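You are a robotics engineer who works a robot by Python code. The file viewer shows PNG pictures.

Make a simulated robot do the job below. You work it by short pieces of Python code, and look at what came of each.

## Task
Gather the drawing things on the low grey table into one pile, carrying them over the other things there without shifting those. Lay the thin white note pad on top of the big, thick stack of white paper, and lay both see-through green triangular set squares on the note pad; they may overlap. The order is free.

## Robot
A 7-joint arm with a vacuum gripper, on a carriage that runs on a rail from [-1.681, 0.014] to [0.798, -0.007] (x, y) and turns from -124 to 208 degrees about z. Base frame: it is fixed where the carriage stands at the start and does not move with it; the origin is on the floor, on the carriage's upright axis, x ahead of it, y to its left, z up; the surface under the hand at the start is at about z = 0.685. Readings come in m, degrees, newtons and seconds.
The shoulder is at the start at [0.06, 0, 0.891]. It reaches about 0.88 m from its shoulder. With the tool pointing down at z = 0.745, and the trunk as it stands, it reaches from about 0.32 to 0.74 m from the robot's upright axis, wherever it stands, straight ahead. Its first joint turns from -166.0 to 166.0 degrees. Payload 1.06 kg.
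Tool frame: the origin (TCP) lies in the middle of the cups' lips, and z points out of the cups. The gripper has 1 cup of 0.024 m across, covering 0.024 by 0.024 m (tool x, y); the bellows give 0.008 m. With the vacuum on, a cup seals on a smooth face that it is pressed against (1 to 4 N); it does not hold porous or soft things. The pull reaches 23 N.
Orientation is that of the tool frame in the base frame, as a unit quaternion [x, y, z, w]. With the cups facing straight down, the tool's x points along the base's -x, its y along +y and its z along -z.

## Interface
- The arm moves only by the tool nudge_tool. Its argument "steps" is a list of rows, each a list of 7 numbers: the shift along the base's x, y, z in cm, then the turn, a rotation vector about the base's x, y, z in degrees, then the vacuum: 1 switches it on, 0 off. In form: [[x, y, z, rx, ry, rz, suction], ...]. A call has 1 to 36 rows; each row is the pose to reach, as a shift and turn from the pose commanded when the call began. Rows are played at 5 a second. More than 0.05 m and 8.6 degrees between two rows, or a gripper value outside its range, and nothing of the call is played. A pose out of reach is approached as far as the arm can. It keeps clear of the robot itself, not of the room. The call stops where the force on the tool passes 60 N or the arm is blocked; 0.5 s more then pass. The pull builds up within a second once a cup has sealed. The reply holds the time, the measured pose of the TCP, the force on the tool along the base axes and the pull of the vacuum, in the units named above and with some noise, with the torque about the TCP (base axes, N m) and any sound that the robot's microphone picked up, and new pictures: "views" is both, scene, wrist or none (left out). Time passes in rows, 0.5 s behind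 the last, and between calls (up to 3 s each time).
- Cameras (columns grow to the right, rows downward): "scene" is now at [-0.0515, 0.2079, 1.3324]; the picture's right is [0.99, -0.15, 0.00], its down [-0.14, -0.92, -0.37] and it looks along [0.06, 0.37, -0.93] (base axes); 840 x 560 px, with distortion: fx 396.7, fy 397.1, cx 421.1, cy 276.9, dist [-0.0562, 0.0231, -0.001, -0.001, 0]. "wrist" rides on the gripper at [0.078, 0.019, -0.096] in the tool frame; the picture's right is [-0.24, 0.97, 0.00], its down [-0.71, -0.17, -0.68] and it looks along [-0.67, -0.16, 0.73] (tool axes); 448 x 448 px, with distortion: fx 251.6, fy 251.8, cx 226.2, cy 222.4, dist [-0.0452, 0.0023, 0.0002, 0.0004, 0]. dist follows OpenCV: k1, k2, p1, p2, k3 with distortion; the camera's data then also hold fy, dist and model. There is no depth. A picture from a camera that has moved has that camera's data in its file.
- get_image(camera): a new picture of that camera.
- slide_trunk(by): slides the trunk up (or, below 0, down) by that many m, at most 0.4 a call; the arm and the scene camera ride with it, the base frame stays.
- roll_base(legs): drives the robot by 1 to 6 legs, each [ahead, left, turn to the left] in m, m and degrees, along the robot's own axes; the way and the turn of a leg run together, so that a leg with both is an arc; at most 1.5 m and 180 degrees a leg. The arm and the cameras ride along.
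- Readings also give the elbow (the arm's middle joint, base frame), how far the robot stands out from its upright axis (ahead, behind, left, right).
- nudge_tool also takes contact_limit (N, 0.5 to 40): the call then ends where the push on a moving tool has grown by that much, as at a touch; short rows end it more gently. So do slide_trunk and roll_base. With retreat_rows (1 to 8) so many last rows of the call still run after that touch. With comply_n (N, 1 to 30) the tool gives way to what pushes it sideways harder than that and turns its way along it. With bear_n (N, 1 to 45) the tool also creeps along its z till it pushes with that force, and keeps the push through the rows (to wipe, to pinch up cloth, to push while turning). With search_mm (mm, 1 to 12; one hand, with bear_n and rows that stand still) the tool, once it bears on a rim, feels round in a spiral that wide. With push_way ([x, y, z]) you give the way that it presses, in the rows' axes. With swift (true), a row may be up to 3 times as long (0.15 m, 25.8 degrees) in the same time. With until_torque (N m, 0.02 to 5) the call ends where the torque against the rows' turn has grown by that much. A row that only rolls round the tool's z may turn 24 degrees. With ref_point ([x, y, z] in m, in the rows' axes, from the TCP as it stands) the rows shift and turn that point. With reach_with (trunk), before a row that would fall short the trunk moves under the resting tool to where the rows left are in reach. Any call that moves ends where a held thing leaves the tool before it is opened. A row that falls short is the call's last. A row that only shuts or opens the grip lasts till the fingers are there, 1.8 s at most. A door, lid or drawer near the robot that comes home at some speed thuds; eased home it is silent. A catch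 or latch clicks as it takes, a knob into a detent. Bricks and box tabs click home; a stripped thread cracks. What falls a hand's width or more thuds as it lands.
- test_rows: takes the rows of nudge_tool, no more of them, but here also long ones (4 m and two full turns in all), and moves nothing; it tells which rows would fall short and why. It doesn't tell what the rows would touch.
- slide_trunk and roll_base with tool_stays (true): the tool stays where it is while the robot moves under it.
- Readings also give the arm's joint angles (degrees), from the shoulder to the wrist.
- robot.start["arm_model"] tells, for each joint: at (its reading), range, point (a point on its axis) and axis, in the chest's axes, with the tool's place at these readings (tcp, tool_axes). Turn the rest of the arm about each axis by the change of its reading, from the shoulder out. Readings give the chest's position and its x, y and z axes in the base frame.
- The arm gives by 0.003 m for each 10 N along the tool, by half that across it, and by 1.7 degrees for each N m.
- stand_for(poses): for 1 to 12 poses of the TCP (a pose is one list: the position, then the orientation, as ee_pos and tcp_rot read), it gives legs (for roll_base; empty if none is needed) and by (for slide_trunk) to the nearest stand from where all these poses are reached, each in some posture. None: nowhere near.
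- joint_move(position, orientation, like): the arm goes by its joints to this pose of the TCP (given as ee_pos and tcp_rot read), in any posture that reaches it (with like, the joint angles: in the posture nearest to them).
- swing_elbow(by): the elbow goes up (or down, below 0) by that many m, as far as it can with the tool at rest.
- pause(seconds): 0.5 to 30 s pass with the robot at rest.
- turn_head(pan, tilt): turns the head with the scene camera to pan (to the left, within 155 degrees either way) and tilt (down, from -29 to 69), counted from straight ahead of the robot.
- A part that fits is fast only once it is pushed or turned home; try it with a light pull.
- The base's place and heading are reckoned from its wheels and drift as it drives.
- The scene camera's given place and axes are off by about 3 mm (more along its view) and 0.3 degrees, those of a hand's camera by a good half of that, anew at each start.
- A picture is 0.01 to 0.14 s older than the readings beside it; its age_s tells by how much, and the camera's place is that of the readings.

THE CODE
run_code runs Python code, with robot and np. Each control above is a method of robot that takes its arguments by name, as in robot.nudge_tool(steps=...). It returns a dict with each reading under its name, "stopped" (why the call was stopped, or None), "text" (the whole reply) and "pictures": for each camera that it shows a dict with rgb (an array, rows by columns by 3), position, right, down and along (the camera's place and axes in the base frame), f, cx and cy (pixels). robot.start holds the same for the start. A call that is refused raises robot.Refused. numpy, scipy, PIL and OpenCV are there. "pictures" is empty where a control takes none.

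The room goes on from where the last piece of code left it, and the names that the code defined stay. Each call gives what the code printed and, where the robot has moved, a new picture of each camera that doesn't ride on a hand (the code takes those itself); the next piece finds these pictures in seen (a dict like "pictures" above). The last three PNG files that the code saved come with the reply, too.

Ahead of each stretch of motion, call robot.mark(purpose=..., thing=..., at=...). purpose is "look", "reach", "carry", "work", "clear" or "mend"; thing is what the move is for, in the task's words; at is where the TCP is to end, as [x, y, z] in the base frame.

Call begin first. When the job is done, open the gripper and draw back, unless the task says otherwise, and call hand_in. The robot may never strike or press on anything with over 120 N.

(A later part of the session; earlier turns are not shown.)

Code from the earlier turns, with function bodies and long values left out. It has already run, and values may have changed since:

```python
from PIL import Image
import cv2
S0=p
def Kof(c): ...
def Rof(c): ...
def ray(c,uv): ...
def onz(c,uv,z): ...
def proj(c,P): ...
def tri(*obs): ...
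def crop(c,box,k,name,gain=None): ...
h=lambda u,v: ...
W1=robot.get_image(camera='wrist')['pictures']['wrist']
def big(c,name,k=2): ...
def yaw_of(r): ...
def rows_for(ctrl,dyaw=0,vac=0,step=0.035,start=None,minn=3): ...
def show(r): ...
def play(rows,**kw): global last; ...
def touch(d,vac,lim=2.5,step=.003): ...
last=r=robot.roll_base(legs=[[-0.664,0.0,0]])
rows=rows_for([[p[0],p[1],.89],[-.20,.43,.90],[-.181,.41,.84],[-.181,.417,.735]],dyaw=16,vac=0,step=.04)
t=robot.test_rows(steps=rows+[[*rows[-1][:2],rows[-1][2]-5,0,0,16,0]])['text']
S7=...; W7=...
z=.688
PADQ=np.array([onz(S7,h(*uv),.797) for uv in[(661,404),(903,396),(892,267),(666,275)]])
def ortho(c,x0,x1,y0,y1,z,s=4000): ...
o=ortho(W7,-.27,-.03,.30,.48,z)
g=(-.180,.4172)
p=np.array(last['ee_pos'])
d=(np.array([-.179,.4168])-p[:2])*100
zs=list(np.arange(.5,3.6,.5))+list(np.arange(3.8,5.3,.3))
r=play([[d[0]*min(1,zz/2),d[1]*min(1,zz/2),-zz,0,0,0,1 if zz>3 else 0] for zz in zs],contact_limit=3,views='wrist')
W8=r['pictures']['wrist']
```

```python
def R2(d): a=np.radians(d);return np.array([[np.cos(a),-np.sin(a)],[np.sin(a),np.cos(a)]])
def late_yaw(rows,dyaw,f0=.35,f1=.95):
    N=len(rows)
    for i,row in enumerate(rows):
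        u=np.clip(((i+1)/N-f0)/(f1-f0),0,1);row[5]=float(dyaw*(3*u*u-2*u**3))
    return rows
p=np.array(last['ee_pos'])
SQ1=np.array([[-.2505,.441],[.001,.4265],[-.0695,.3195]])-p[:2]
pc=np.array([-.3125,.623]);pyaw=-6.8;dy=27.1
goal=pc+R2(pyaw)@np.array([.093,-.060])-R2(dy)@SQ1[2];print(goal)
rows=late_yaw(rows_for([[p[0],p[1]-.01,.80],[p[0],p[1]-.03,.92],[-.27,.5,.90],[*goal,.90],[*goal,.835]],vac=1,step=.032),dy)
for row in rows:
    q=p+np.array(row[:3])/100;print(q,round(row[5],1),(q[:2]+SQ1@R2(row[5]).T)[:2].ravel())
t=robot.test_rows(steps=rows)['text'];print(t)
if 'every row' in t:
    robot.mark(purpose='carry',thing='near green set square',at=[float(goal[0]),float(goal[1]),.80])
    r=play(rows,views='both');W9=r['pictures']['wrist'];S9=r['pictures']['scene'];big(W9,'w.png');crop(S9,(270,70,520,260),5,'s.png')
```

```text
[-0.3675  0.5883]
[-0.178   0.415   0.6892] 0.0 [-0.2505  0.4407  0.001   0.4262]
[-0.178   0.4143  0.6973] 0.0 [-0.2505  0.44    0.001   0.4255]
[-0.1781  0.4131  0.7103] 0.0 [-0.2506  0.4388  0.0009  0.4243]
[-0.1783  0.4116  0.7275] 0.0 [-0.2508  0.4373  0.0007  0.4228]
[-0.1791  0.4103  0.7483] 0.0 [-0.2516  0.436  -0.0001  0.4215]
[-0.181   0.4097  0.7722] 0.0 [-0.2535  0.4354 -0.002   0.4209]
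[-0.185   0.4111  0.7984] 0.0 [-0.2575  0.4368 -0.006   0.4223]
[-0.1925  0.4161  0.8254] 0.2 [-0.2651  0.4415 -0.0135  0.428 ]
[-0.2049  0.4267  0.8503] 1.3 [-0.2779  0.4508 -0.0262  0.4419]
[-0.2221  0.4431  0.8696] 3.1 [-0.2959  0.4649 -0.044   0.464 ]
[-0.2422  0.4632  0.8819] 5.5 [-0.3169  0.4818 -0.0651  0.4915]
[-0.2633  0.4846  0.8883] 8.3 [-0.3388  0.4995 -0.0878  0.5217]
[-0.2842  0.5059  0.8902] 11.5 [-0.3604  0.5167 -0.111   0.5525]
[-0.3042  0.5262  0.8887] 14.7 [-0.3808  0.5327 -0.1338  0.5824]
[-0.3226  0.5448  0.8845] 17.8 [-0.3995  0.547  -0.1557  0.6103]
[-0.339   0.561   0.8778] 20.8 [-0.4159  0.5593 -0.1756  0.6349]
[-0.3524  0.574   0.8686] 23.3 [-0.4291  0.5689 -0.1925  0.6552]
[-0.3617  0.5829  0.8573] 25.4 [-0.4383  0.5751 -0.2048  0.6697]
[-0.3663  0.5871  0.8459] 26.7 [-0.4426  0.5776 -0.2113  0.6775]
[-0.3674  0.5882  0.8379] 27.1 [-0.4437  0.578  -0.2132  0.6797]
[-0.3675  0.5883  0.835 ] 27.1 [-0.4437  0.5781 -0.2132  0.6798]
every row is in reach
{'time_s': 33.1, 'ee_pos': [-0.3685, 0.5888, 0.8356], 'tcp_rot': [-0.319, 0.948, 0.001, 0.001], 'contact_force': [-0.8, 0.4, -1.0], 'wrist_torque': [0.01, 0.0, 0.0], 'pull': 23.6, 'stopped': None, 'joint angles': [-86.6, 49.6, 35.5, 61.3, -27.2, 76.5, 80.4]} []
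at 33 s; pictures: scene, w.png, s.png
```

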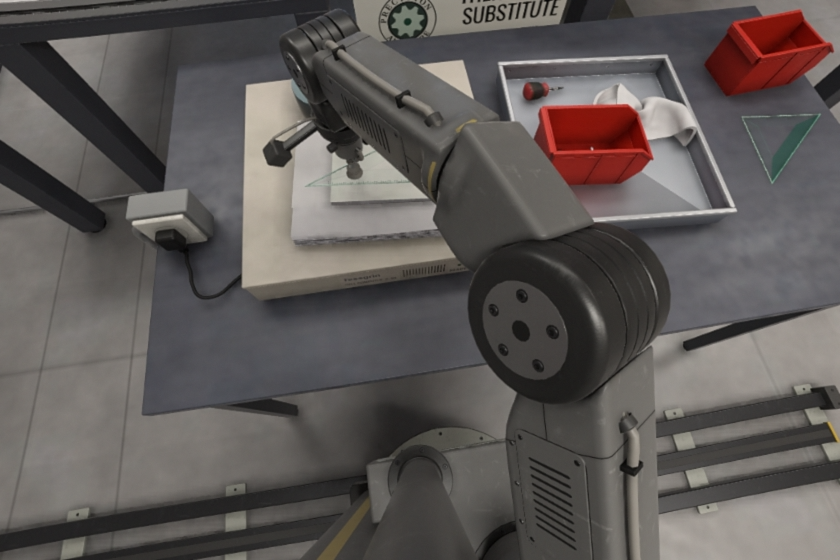

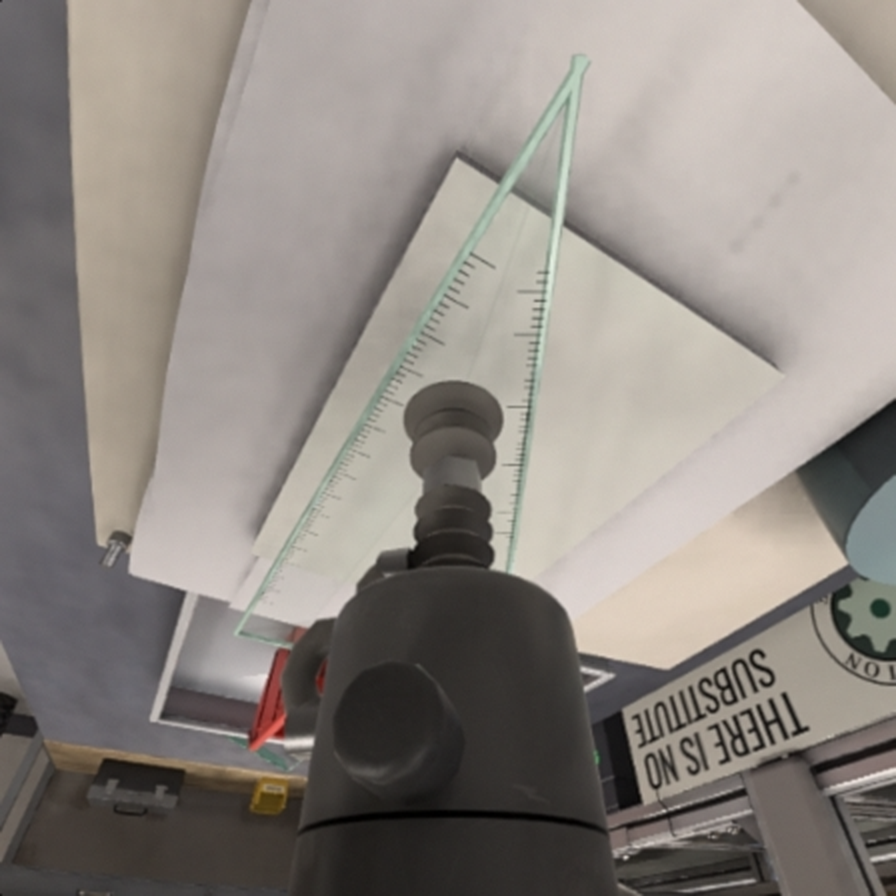

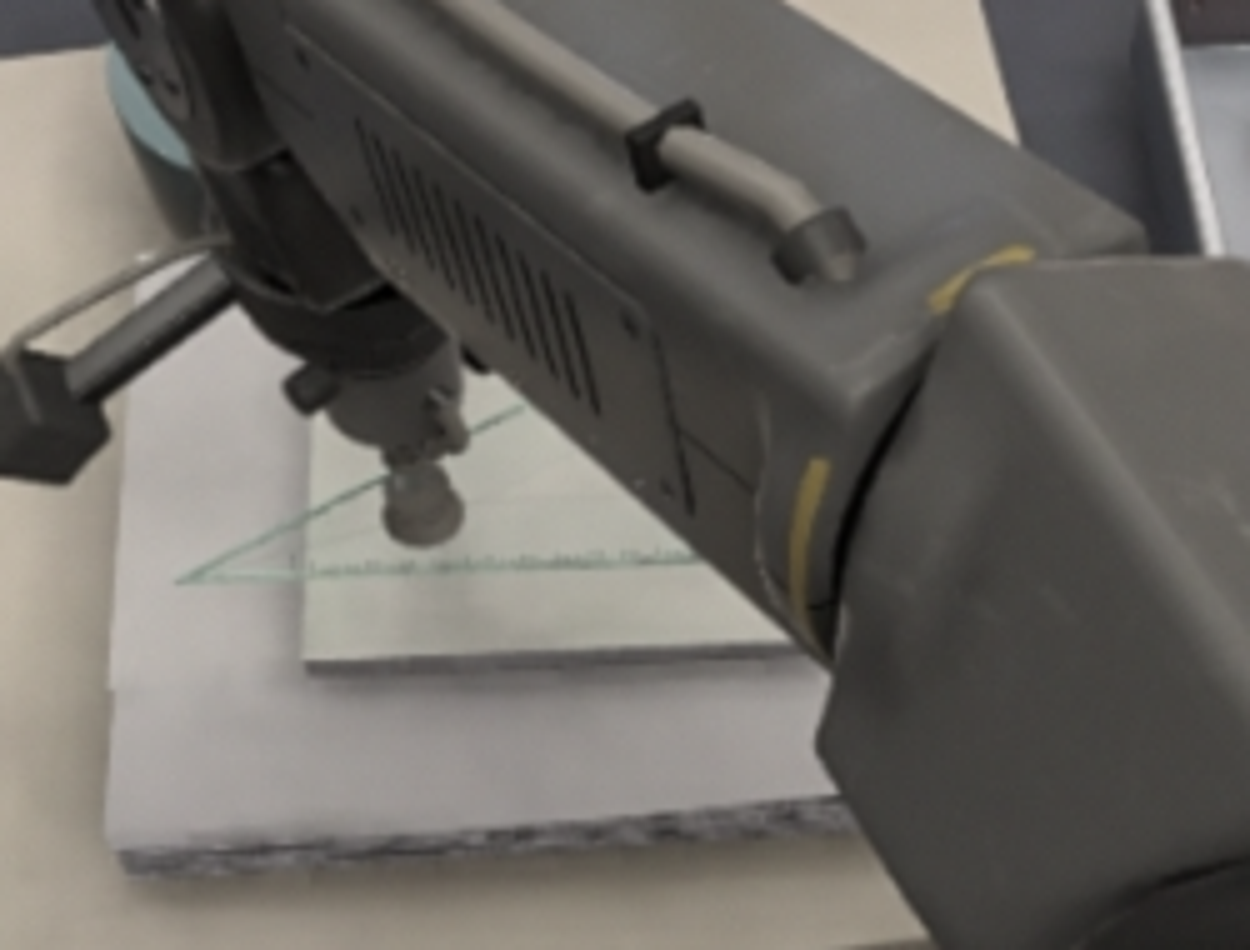

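```python
print([onz(W9,h(*uv),.797) for uv in[(456,157),(782,374),(251,552)]])
print([onz(W9,h(*uv),.837) for uv in[(581,58),(235,634)]])
zs=list(np.arange(.5,2.6,.5))+list(np.arange(2.8,4.6,.3))
r=play([[0.1*min(1,zz),0,-zz,0,0,0,1] for zz in zs],contact_limit=3,views='wrist')
W10=r['pictures']['wrist'];big(W10,'w.png')
```

```text
[array([-0.414 ,  0.5719,  0.797 ]), array([-0.3995,  0.6947,  0.797 ]), array([-0.2286,  0.551 ,  0.797 ])]
[array([-0.4425,  0.5795,  0.837 ]), array([-0.2314,  0.5554,  0.837 ])]
{'time_s': 35.8, 'ee_pos': [-0.3691, 0.5896, 0.7983], 'tcp_rot': [-0.318, 0.948, 0.001, 0.002], 'contact_force': [-0.1, 0.5, -0.2], 'wrist_torque': [-0.02, -0.03, 0.01], 'pull': 23.4, 'stopped': "stopped in row 11: the force on the tool changed by as much as was asked; the commanded pose now lies on the row's line, as far along as the tool got", 'joint angles': [-86.5, 51.4, 34.4, 64.3, -27.8, 71.9, 81.1]} []
at 36 s; pictures: scene, w.png
```

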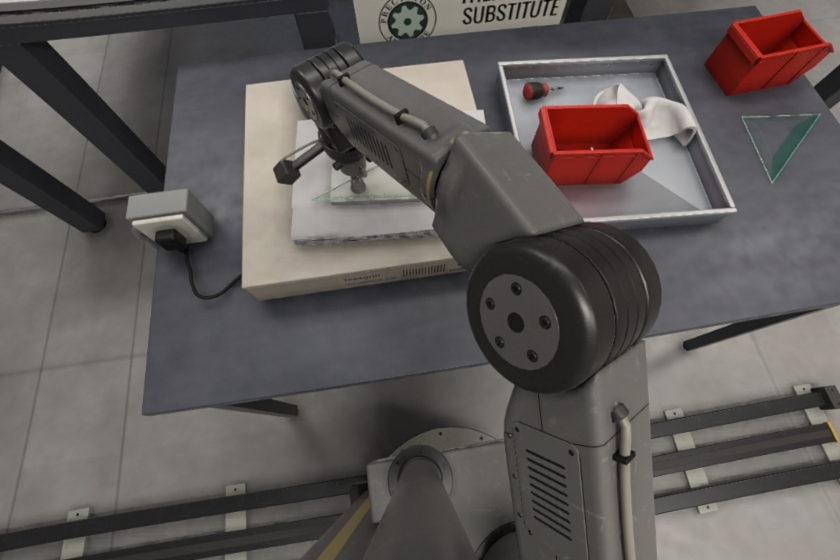

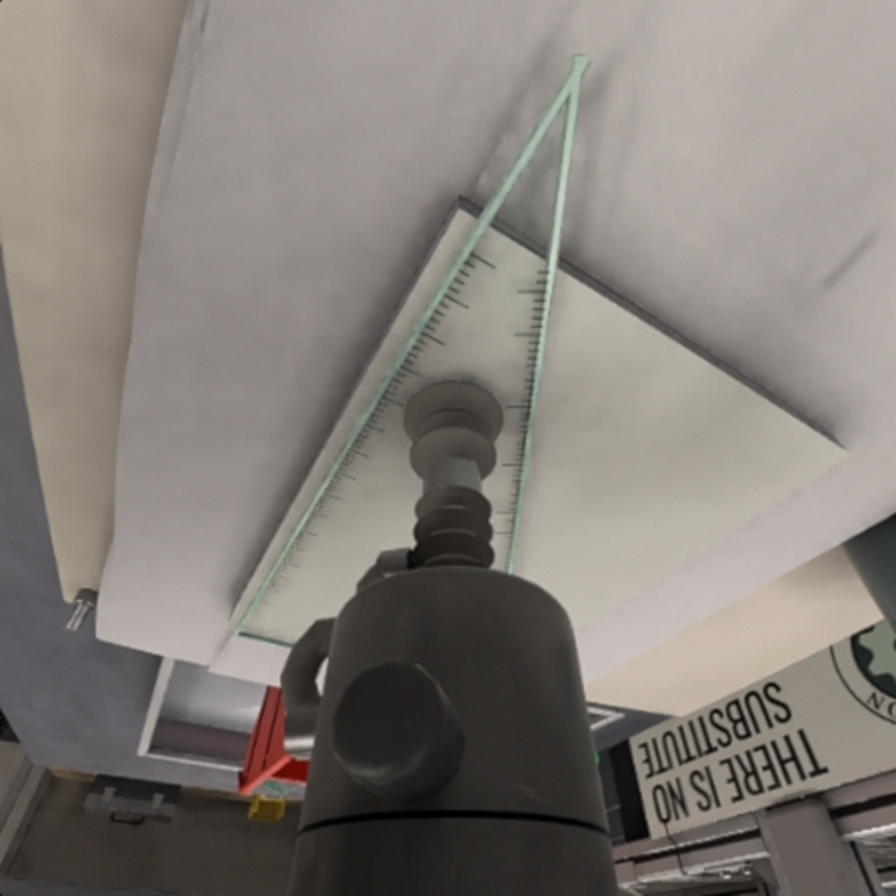

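```python
cc=lambda x,y:((x+.5)/8-.5+290,(y+.5)/8-.5+95)
print([onz(W1,cc(*uv),.687) for uv in[(375,275),(790,238),(686,605)]])
p=np.array(last['ee_pos'])
robot.mark(purpose='clear',thing='near green set square',at=[-.35,.60,.875])
r=play([[0,0,0,0,0,0,0]]*2+rows_for([[p[0],p[1],.85],[-.35,.60,.875]],vac=0,step=.03),views='wrist')
W11=r['pictures']['wrist'];big(W11,'w11.png')
if r['pull']<2 and not r['stopped']:
    robot.mark(purpose='reach',thing='far green set square',at=[.4644,.597,.687])
    last=r=robot.roll_base(legs=[[.4644-r['ee_pos'][0],0,0]]);print(r['text'])
    S12=r['pictures']['scene'];W12=robot.get_image(camera='wrist')['pictures']['wrist'];big(W12,'w12.png')
```

```text
[array([0.4702, 0.6088, 0.687 ]), array([0.4806, 0.6908, 0.687 ]), array([0.5659, 0.6827, 0.687 ])]
{'time_s': 38.0, 'ee_pos': [-0.3477, 0.5989, 0.8766], 'tcp_rot': [-0.318, 0.948, 0.002, 0.001], 'contact_force': [0.1, -0.2, 0.2], 'wrist_torque': [0.01, 0.02, 0.01], 'pull': 0.1, 'stopped': None, 'joint angles': [-86.5, 49.3, 34.8, 54.1, -25.9, 82.9, 76.4]} []
time_s: 42.6
ee_pos: [0.4625, 0.5928, 0.8763]
tcp_rot: [-0.315, 0.949, 0.001, 0.0]
contact_force: [-0.5, 0.3, -0.3]
wrist_torque: [-0.03, 0.01, -0.04]
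pull: 0.0
joint angles: [-86.6, 49.4, 34.8, 54.0, -25.9, 83.0, 76.5]
elbow: [0.5859, 0.2642, 1.0829]
trunk travel left (down, up): [-0.297, 0.293]
robot x, y, heading: [0.5263, -0.0069, -1.1]
stands out: [0.484, 2.418, 0.647, 0.218]
chest position: [0.5259, -0.0042, 0.8908]
chest axes: [[0.9998, -0.0185, 0.0001], [0.0185, 0.9998, -0.0001], [-0.0001, 0.0001, 1.0]]
head pan, tilt: [81.3, 68.1]
at 43 s; pictures: scene, w11.png, w12.png
```

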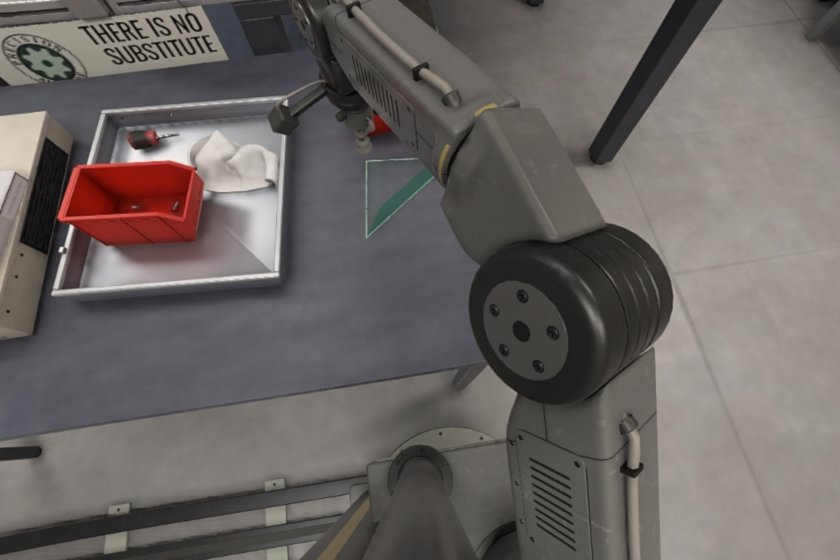

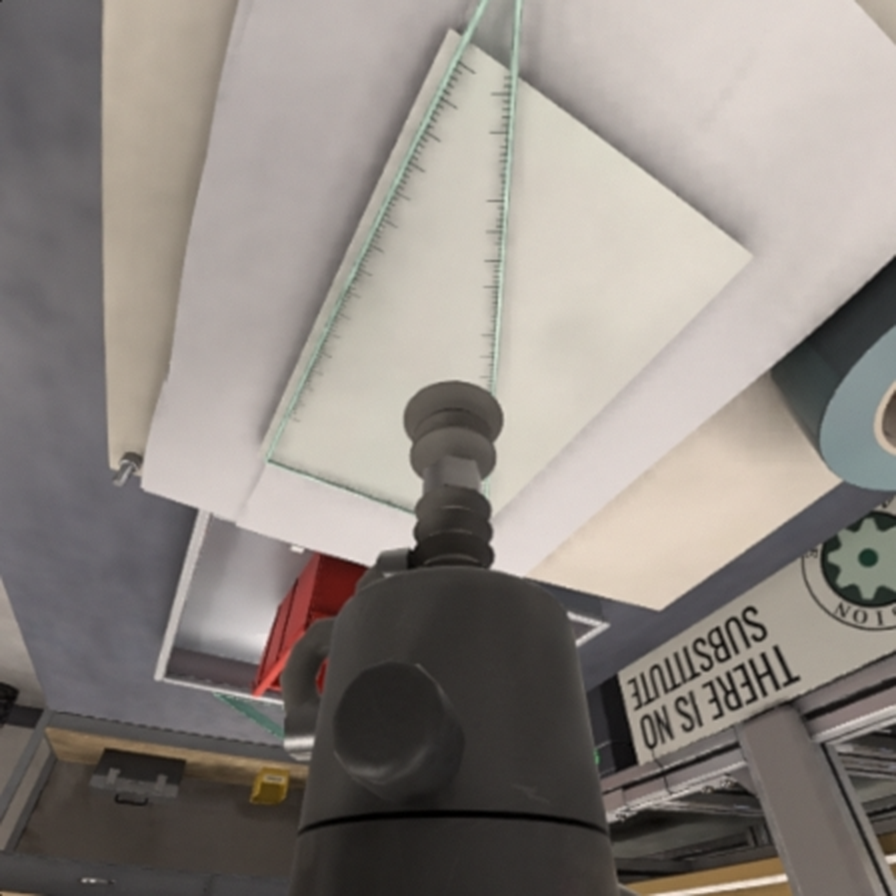

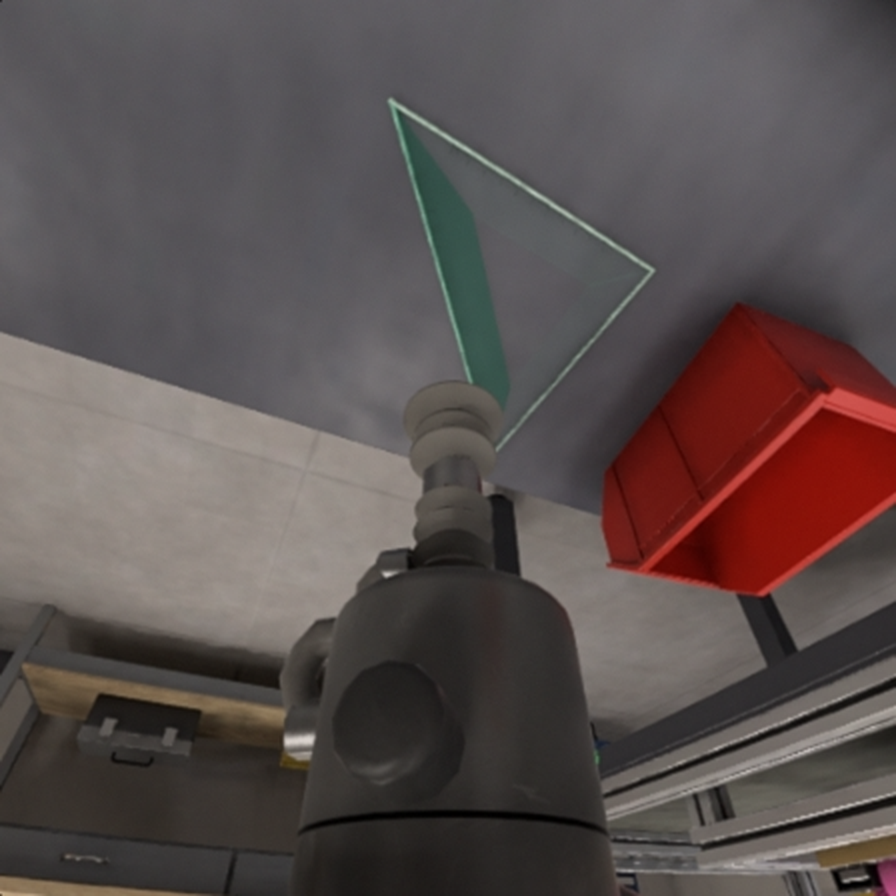

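```python
z=.687
A=onz(W12,h(389,98),z);Bq=onz(W12,h(656,270),z);I=onz(W12,h(473,213),z);print(A,Bq,I,onz(W12,h(497,452),z))
print(onz(S12,(366,238),z),onz(S12,(365.5,160.5),z))
g=A+(I-A)*0.72;print(g)
rows=rows_for([[g[0],g[1],.80],[g[0],g[1],.708]],vac=0,step=.04)
t=robot.test_rows(steps=rows+[[*rows[-1][:2],rows[-1][2]-2.6,0,0,0,0]])['text'];print(t)
if 'every row' in t:
    robot.mark(purpose='reach',thing='far green set square',at=list(map(float,g)))
    r=play(rows,views='wrist');W13=r['pictures']['wrist'];big(W13,'w.png')
    o=ortho(W13,.40,.64,.53,.74,z);q=r['ee_pos'];cv2.circle(o,(int((q[0]-.40)*4000),int((.74-q[1])*4000)),48,(255,0,0),1);Image.fromarray(o).save('o.png')
```

```text
[0.4381 0.5501 0.687 ] [0.4575 0.7219 0.687 ] [0.4712 0.6094 0.687 ] [0.6283 0.7024 0.687 ]
[0.4351 0.5515 0.687 ] [0.4543 0.7245 0.687 ]
[0.4619 0.5928 0.687 ]
every row is in reach
{'time_s': 44.4, 'ee_pos': [0.4653, 0.5932, 0.7075], 'tcp_rot': [-0.315, 0.949, 0.001, 0.0], 'contact_force': [0.6, -0.7, -0.6], 'wrist_torque': [0.0, 0.02, 0.01], 'pull': 0.0, 'stopped': None, 'joint angles': [-86.6, 58.8, 29.8, 65.3, -28.7, 62.7, 79.4]} []
at 44 s; pictures: scene, w.png, o.png
```

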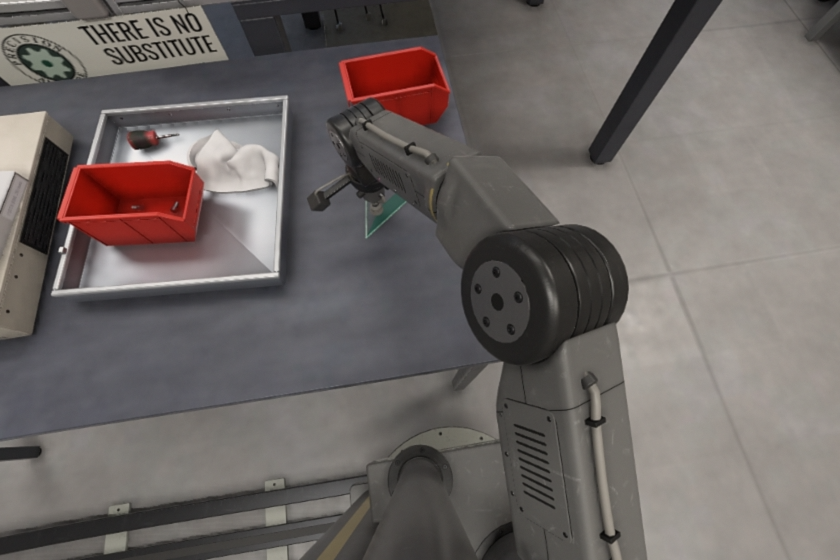

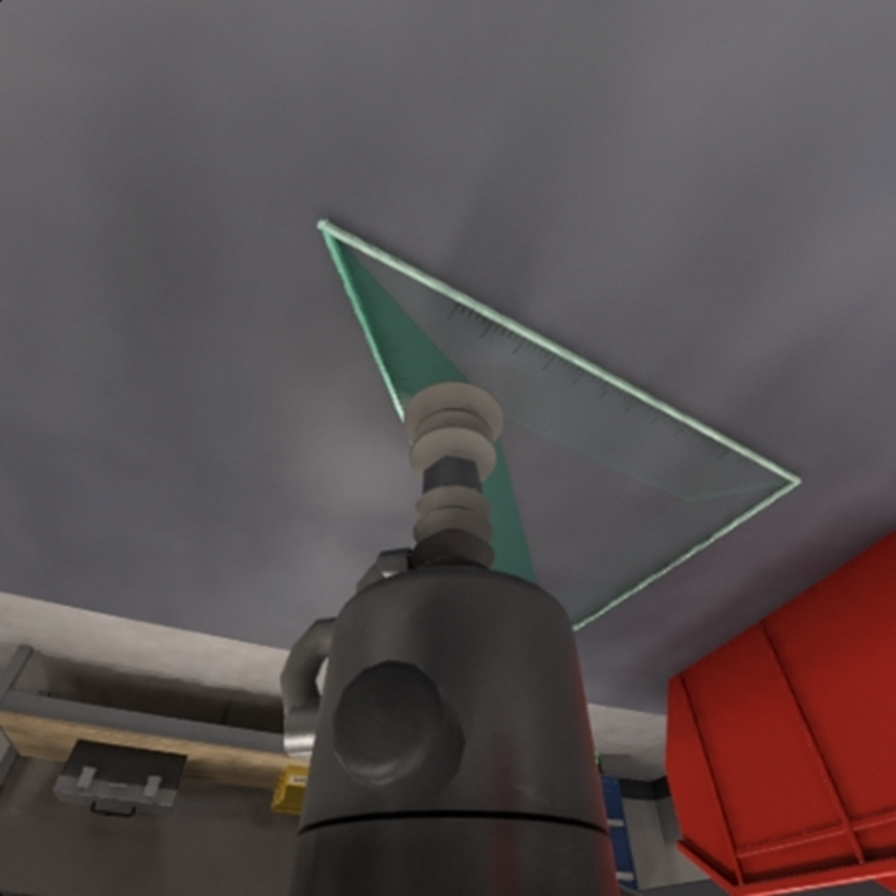

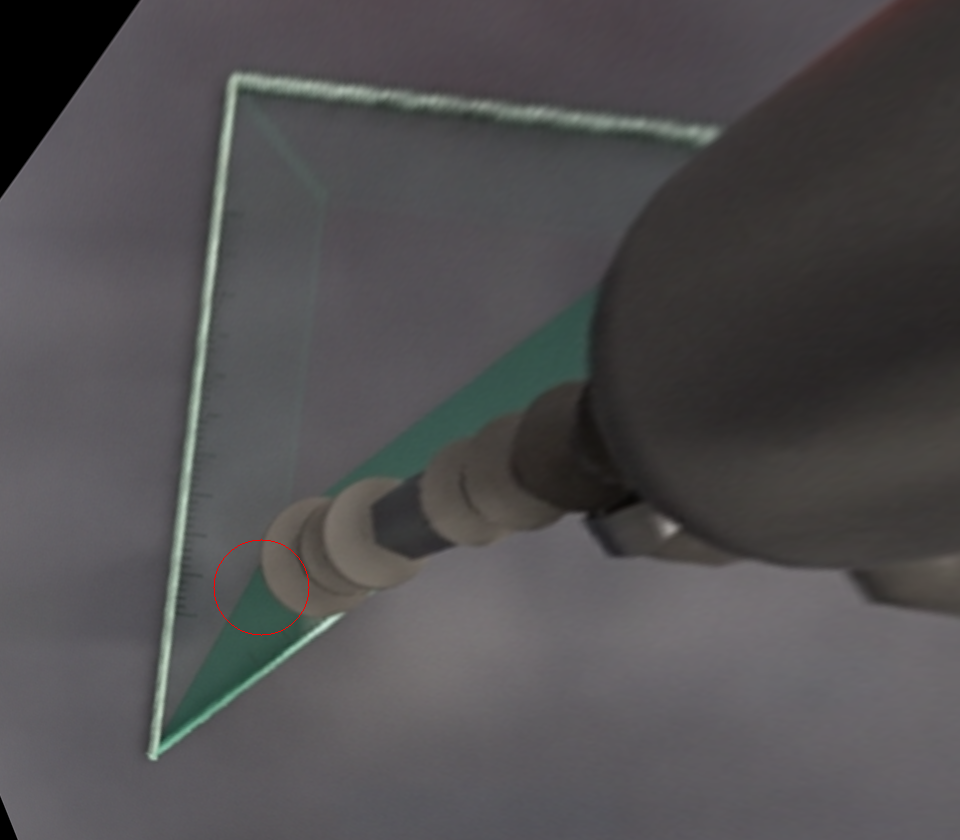

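```python
zs=[.4,.8]+list(np.arange(1.1,2.7,.3))
r=play([[-.28*min(1,zz/.8),.05*min(1,zz/.8),-zz,0,0,0,1 if zz>.5 else 0] for zz in zs],contact_limit=3,views='wrist')
W14=r['pictures']['wrist'];big(W14,'w.png')
p=np.array(last['ee_pos'])
A=onz(W13,h(320,223),z)[:2];Bq=onz(W13,h(802,481),z)[:2];Cq=Bq+R2(-90)@(Bq-A);print(A,Bq,Cq)
SQ2=np.array([A,Bq,Cq])-p[:2]
# choose the place on the pad (pad frame)
rng=np.random.default_rng(0);wt=rng.dirichlet([1,1,1],3000);pts=wt@SQ2
s1=(np.array([-.3691,.5896])+SQ1@R2(27.1).T-pc)@R2(pyaw);print('sq1 in pad',s1)
n=R2(90)@(s1[1]-s1[0]);n/=np.linalg.norm(n)
res=[]
for d in range(-24,5,2):
  for gx in np.arange(-.09,-.04,.004):
    for gy in np.arange(-.053,-.035,.003):
        M=R2(d-pyaw);P=pts@M.T+[gx,gy];c=SQ2.mean(0)@M.T+[gx,gy]
        res.append((np.mean((abs(P[:,0])<.096)&(abs(P[:,1])<.0635)),d,gx,gy,*c,(c-s1[0])@n))
res=np.array(res);ok=res[(res[:,6]>.011)&(np.hypot(res[:,4],res[:,5])<.03)];print(ok[np.argsort(-ok[:,0])[:6]])
```

```text
{'time_s': 46.6, 'ee_pos': [0.4601, 0.5931, 0.6873], 'tcp_rot': [-0.315, 0.949, 0.001, 0.0], 'contact_force': [0.3, 0.4, 0.2], 'wrist_torque': [-0.01, -0.03, 0.0], 'pull': 22.7, 'stopped': "stopped in row 8: the force on the tool changed by as much as was asked; the commanded pose now lies on the row's line, as far along as the tool got", 'joint angles': [-87.4, 60.7, 29.1, 64.8, -29.0, 61.1, 79.8]} []
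[0.4379 0.5506] [0.4576 0.7218] [0.6289 0.7021]
sq1 in pad [[-0.1268 -0.059 ]
 [ 0.0901  0.0693]
 [ 0.0912 -0.0589]]
[[  0.911  -14.      -0.082   -0.044   -0.0262   0.0146   0.0121]
 [  0.907  -18.      -0.086   -0.041   -0.0262   0.0135   0.0112]
 [  0.907  -16.      -0.082   -0.041   -0.0242   0.0156   0.0119]
 [  0.9043 -20.      -0.086   -0.038   -0.0244   0.0144   0.011 ]
 [  0.902  -18.      -0.082   -0.038   -0.0222   0.0165   0.0118]
 [  0.9007 -12.      -0.078   -0.044   -0.0243   0.0165   0.0128]]
at 47 s; pictures: scene, w.png
```

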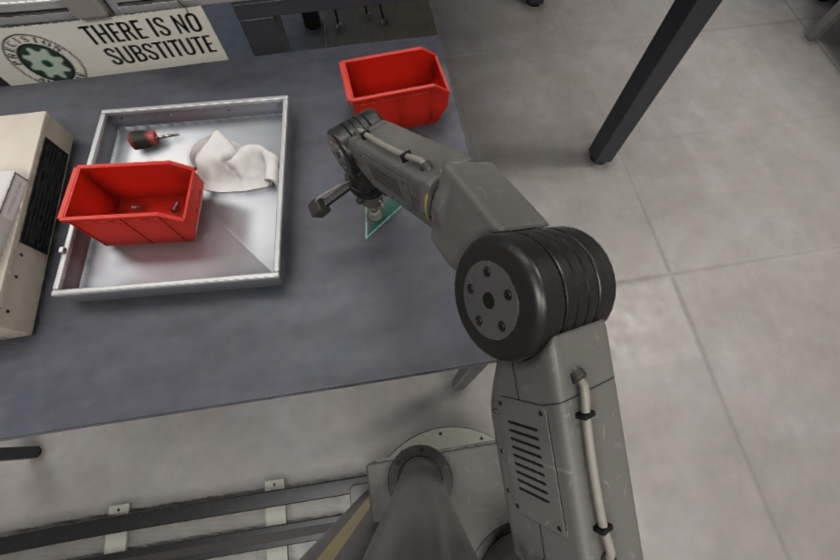

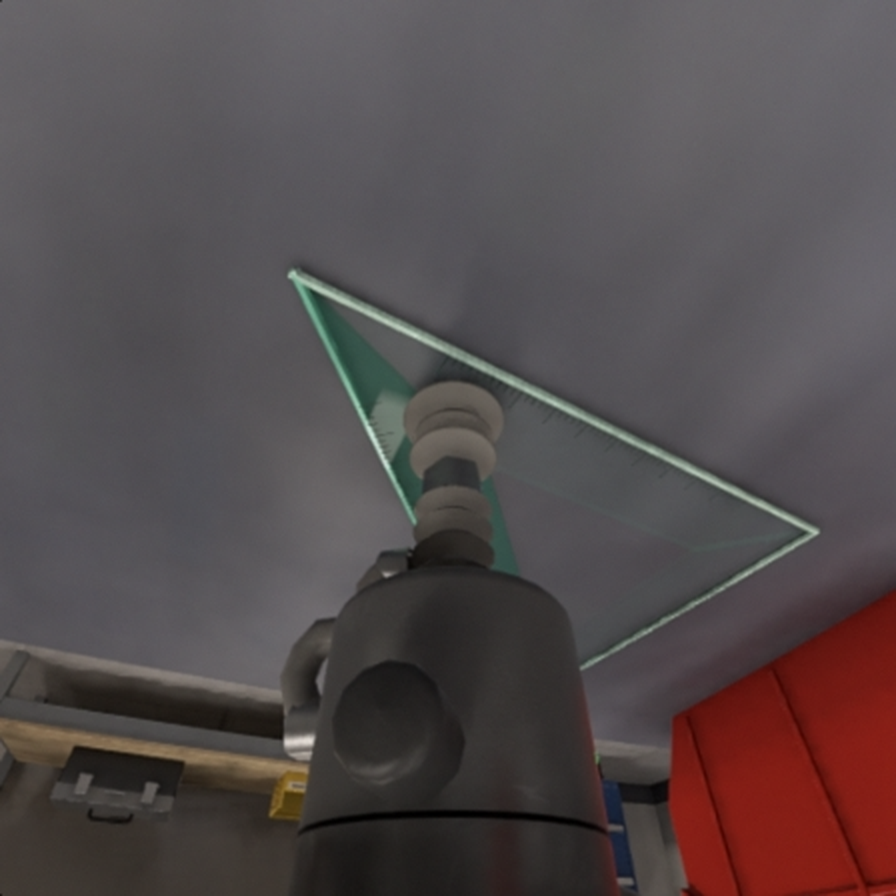

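```python
goal=pc+R2(pyaw)@np.array([-.080,-.046]);print(goal)
robot.mark(purpose='carry',thing='far green set square',at=[float(goal[0]),float(goal[1]),.801])
rows=late_yaw(rows_for([[p[0],p[1],.80],[.445,.581,.875]],vac=1,step=.032),-12,.25,1)
r=play(rows,views='wrist');W15=r['pictures']['wrist'];big(W15,'w15.png')
if r['pull']>18 and not r['stopped']:
    last=r=robot.roll_base(legs=[[goal[0]-r['ee_pos'][0],0,0]]);print(r['text'])
    S16=r['pictures']['scene'];W16=robot.get_image(camera='wrist')['pictures']['wrist'];big(W16,'w16.png')
```

```text
[-0.3974  0.5868]
{'time_s': 48.8, 'ee_pos': [0.4443, 0.5815, 0.8749], 'tcp_rot': [-0.214, 0.977, 0.002, 0.0], 'contact_force': [0.3, 0.0, -1.0], 'wrist_torque': [-0.07, 0.05, 0.06], 'pull': 22.5, 'stopped': None, 'joint angles': [-89.9, 46.4, 29.7, 57.5, -21.4, 80.7, 89.2]} []
time_s: 53.3
ee_pos: [-0.3933, 0.5898, 0.8762]
tcp_rot: [-0.21, 0.978, 0.0, 0.001]
contact_force: [0.1, 0.1, -0.6]
wrist_torque: [-0.04, 0.03, 0.03]
pull: 23.0
joint angles: [-89.9, 46.5, 29.7, 57.5, -21.4, 80.7, 89.2]
elbow: [-0.2668, 0.2657, 1.0945]
trunk travel left (down, up): [-0.297, 0.293]
robot x, y, heading: [-0.3212, 0.0022, -1.4]
stands out: [1.328, 1.576, 0.635, 0.219]
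chest position: [-0.3178, 0.0018, 0.8904]
chest axes: [[0.9996, -0.0278, -0.0001], [0.0278, 0.9996, 0.0], [0.0001, 0.0, 1.0]]
head pan, tilt: [81.3, 68.1]
at 53 s; pictures: scene, w15.png, w16.png
```

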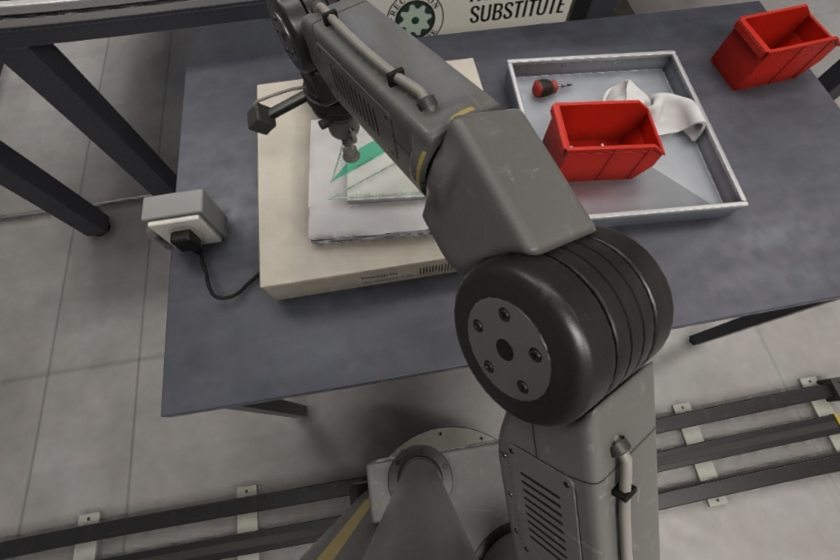

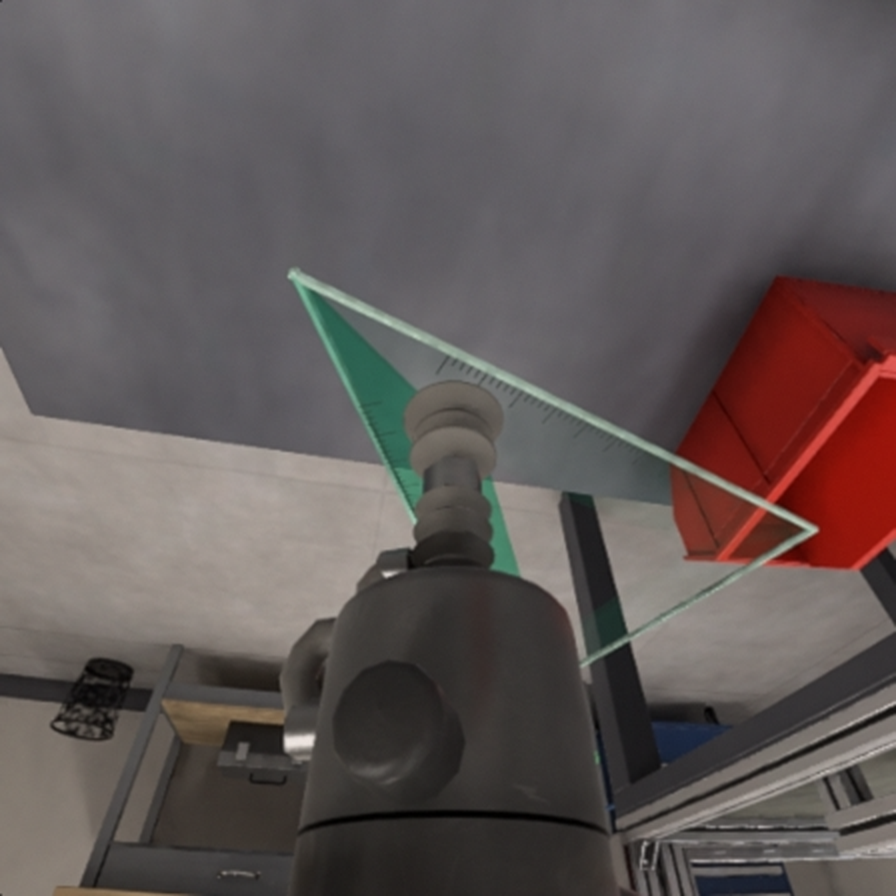

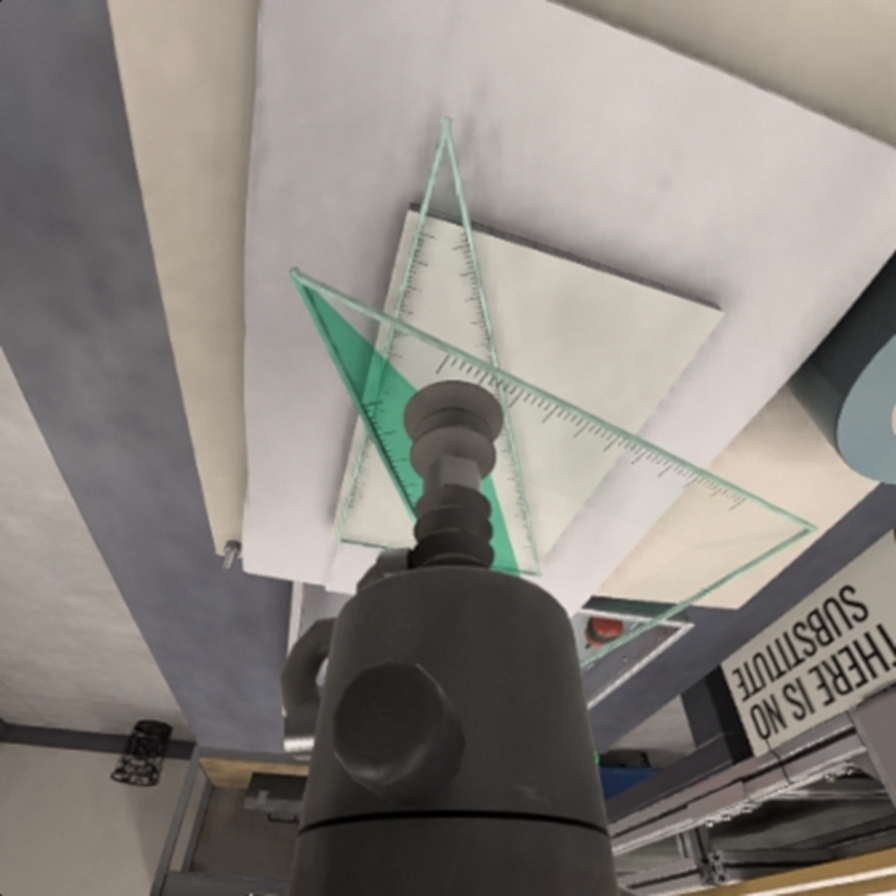

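```python
c1=onz(W16,h(409,209),.797);c2=onz(W16,h(723,309),.797);print(c1,c2,[onz(W16,h(*uv),.799) for uv in[(446,117),(341,542),(540,575)]])
off=((c1+c2)/2)[:2]-(pc+R2(pyaw)@np.array([-.096,0]));print(off)
if np.linalg.norm(off)<.012:
    g2=goal+off
    robot.mark(purpose='carry',thing='far green set square',at=[float(g2[0]),float(g2[1]),.801])
    play(rows_for([[*g2,.85],[*g2,.814]],vac=1,step=.025))
    r=touch(.021,1,lim=3)
    W17=robot.get_image(camera='wrist')['pictures']['wrist'];big(W17,'w.png')
```

```text
[-0.4145  0.5713  0.797 ] [-0.4009  0.6938  0.797 ] [array([-0.4432,  0.5786,  0.799 ]), array([-0.2268,  0.5558,  0.799 ]), array([-0.2144,  0.6786,  0.799 ])]
[ 0.0001 -0.0018]
{'time_s': 54.6, 'ee_pos': [-0.3983, 0.585, 0.8139], 'tcp_rot': [-0.21, 0.978, 0.0, 0.001], 'contact_force': [0.1, 0.5, -0.1], 'wrist_torque': [-0.05, 0.03, 0.05], 'pull': 23.1, 'stopped': None, 'joint angles': [-89.5, 48.1, 28.5, 65.1, -22.1, 71.7, 90.9]} []
{'time_s': 56.4, 'ee_pos': [-0.3977, 0.5836, 0.8014], 'tcp_rot': [-0.21, 0.978, 0.0, 0.001], 'contact_force': [-0.8, 0.0, -0.5], 'wrist_torque': [-0.05, -0.01, 0.03], 'pull': 23.0, 'stopped': "stopped in row 7: the force on the tool changed by as much as was asked; the commanded pose now lies on the row's line, as far along as the tool got", 'joint angles': [-89.5, 48.8, 28.2, 66.1, -22.3, 70.1, 91.1]} []
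at 56 s; pictures: scene, w.png
```

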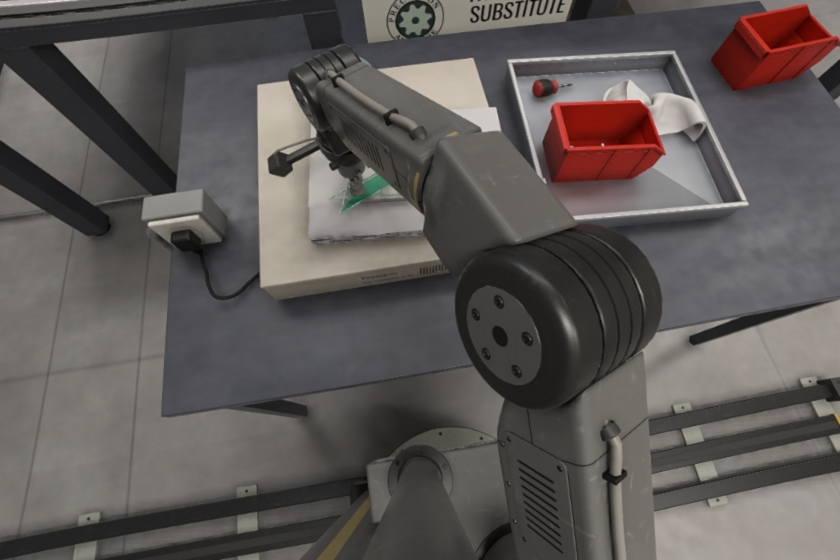

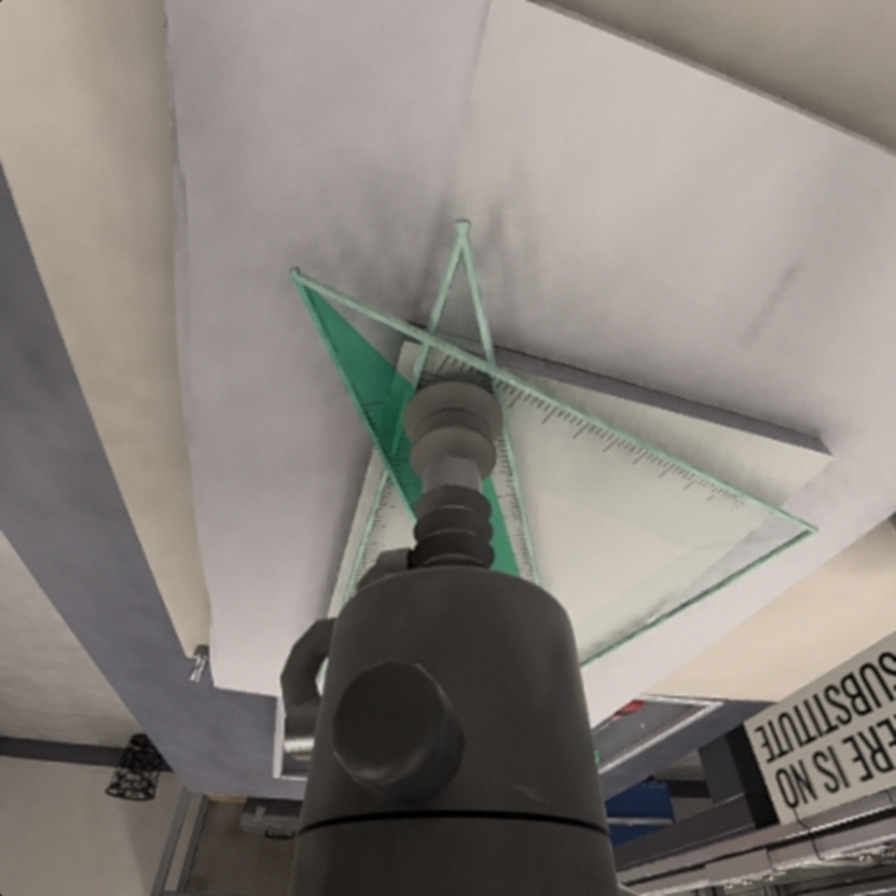

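```python
p=np.array(last['ee_pos'])
robot.mark(purpose='clear',thing='far green set square',at=[-.37,.50,.98])
r=play([[0,0,0,0,0,0,0]]*2+rows_for([[p[0],p[1],.92],[-.37,.50,.98]],vac=0,step=.035),views='both')
W18=r['pictures']['wrist'];S18=r['pictures']['scene'];big(W18,'w.png');big(S18,'s.png');crop(W18,(200,0,420,220),5,'c.png')
```

```text
{'time_s': 59.3, 'ee_pos': [-0.3704, 0.5017, 0.9789], 'tcp_rot': [-0.21, 0.978, 0.001, 0.001], 'contact_force': [0.4, -0.3, 0.2], 'wrist_torque': [0.01, 0.0, 0.03], 'pull': 0.0, 'stopped': None, 'joint angles': [-82.4, 25.3, 31.9, 74.2, -13.3, 83.9, 87.3]} []
at 59 s; pictures: scene, w.png, s.png, c.png
```

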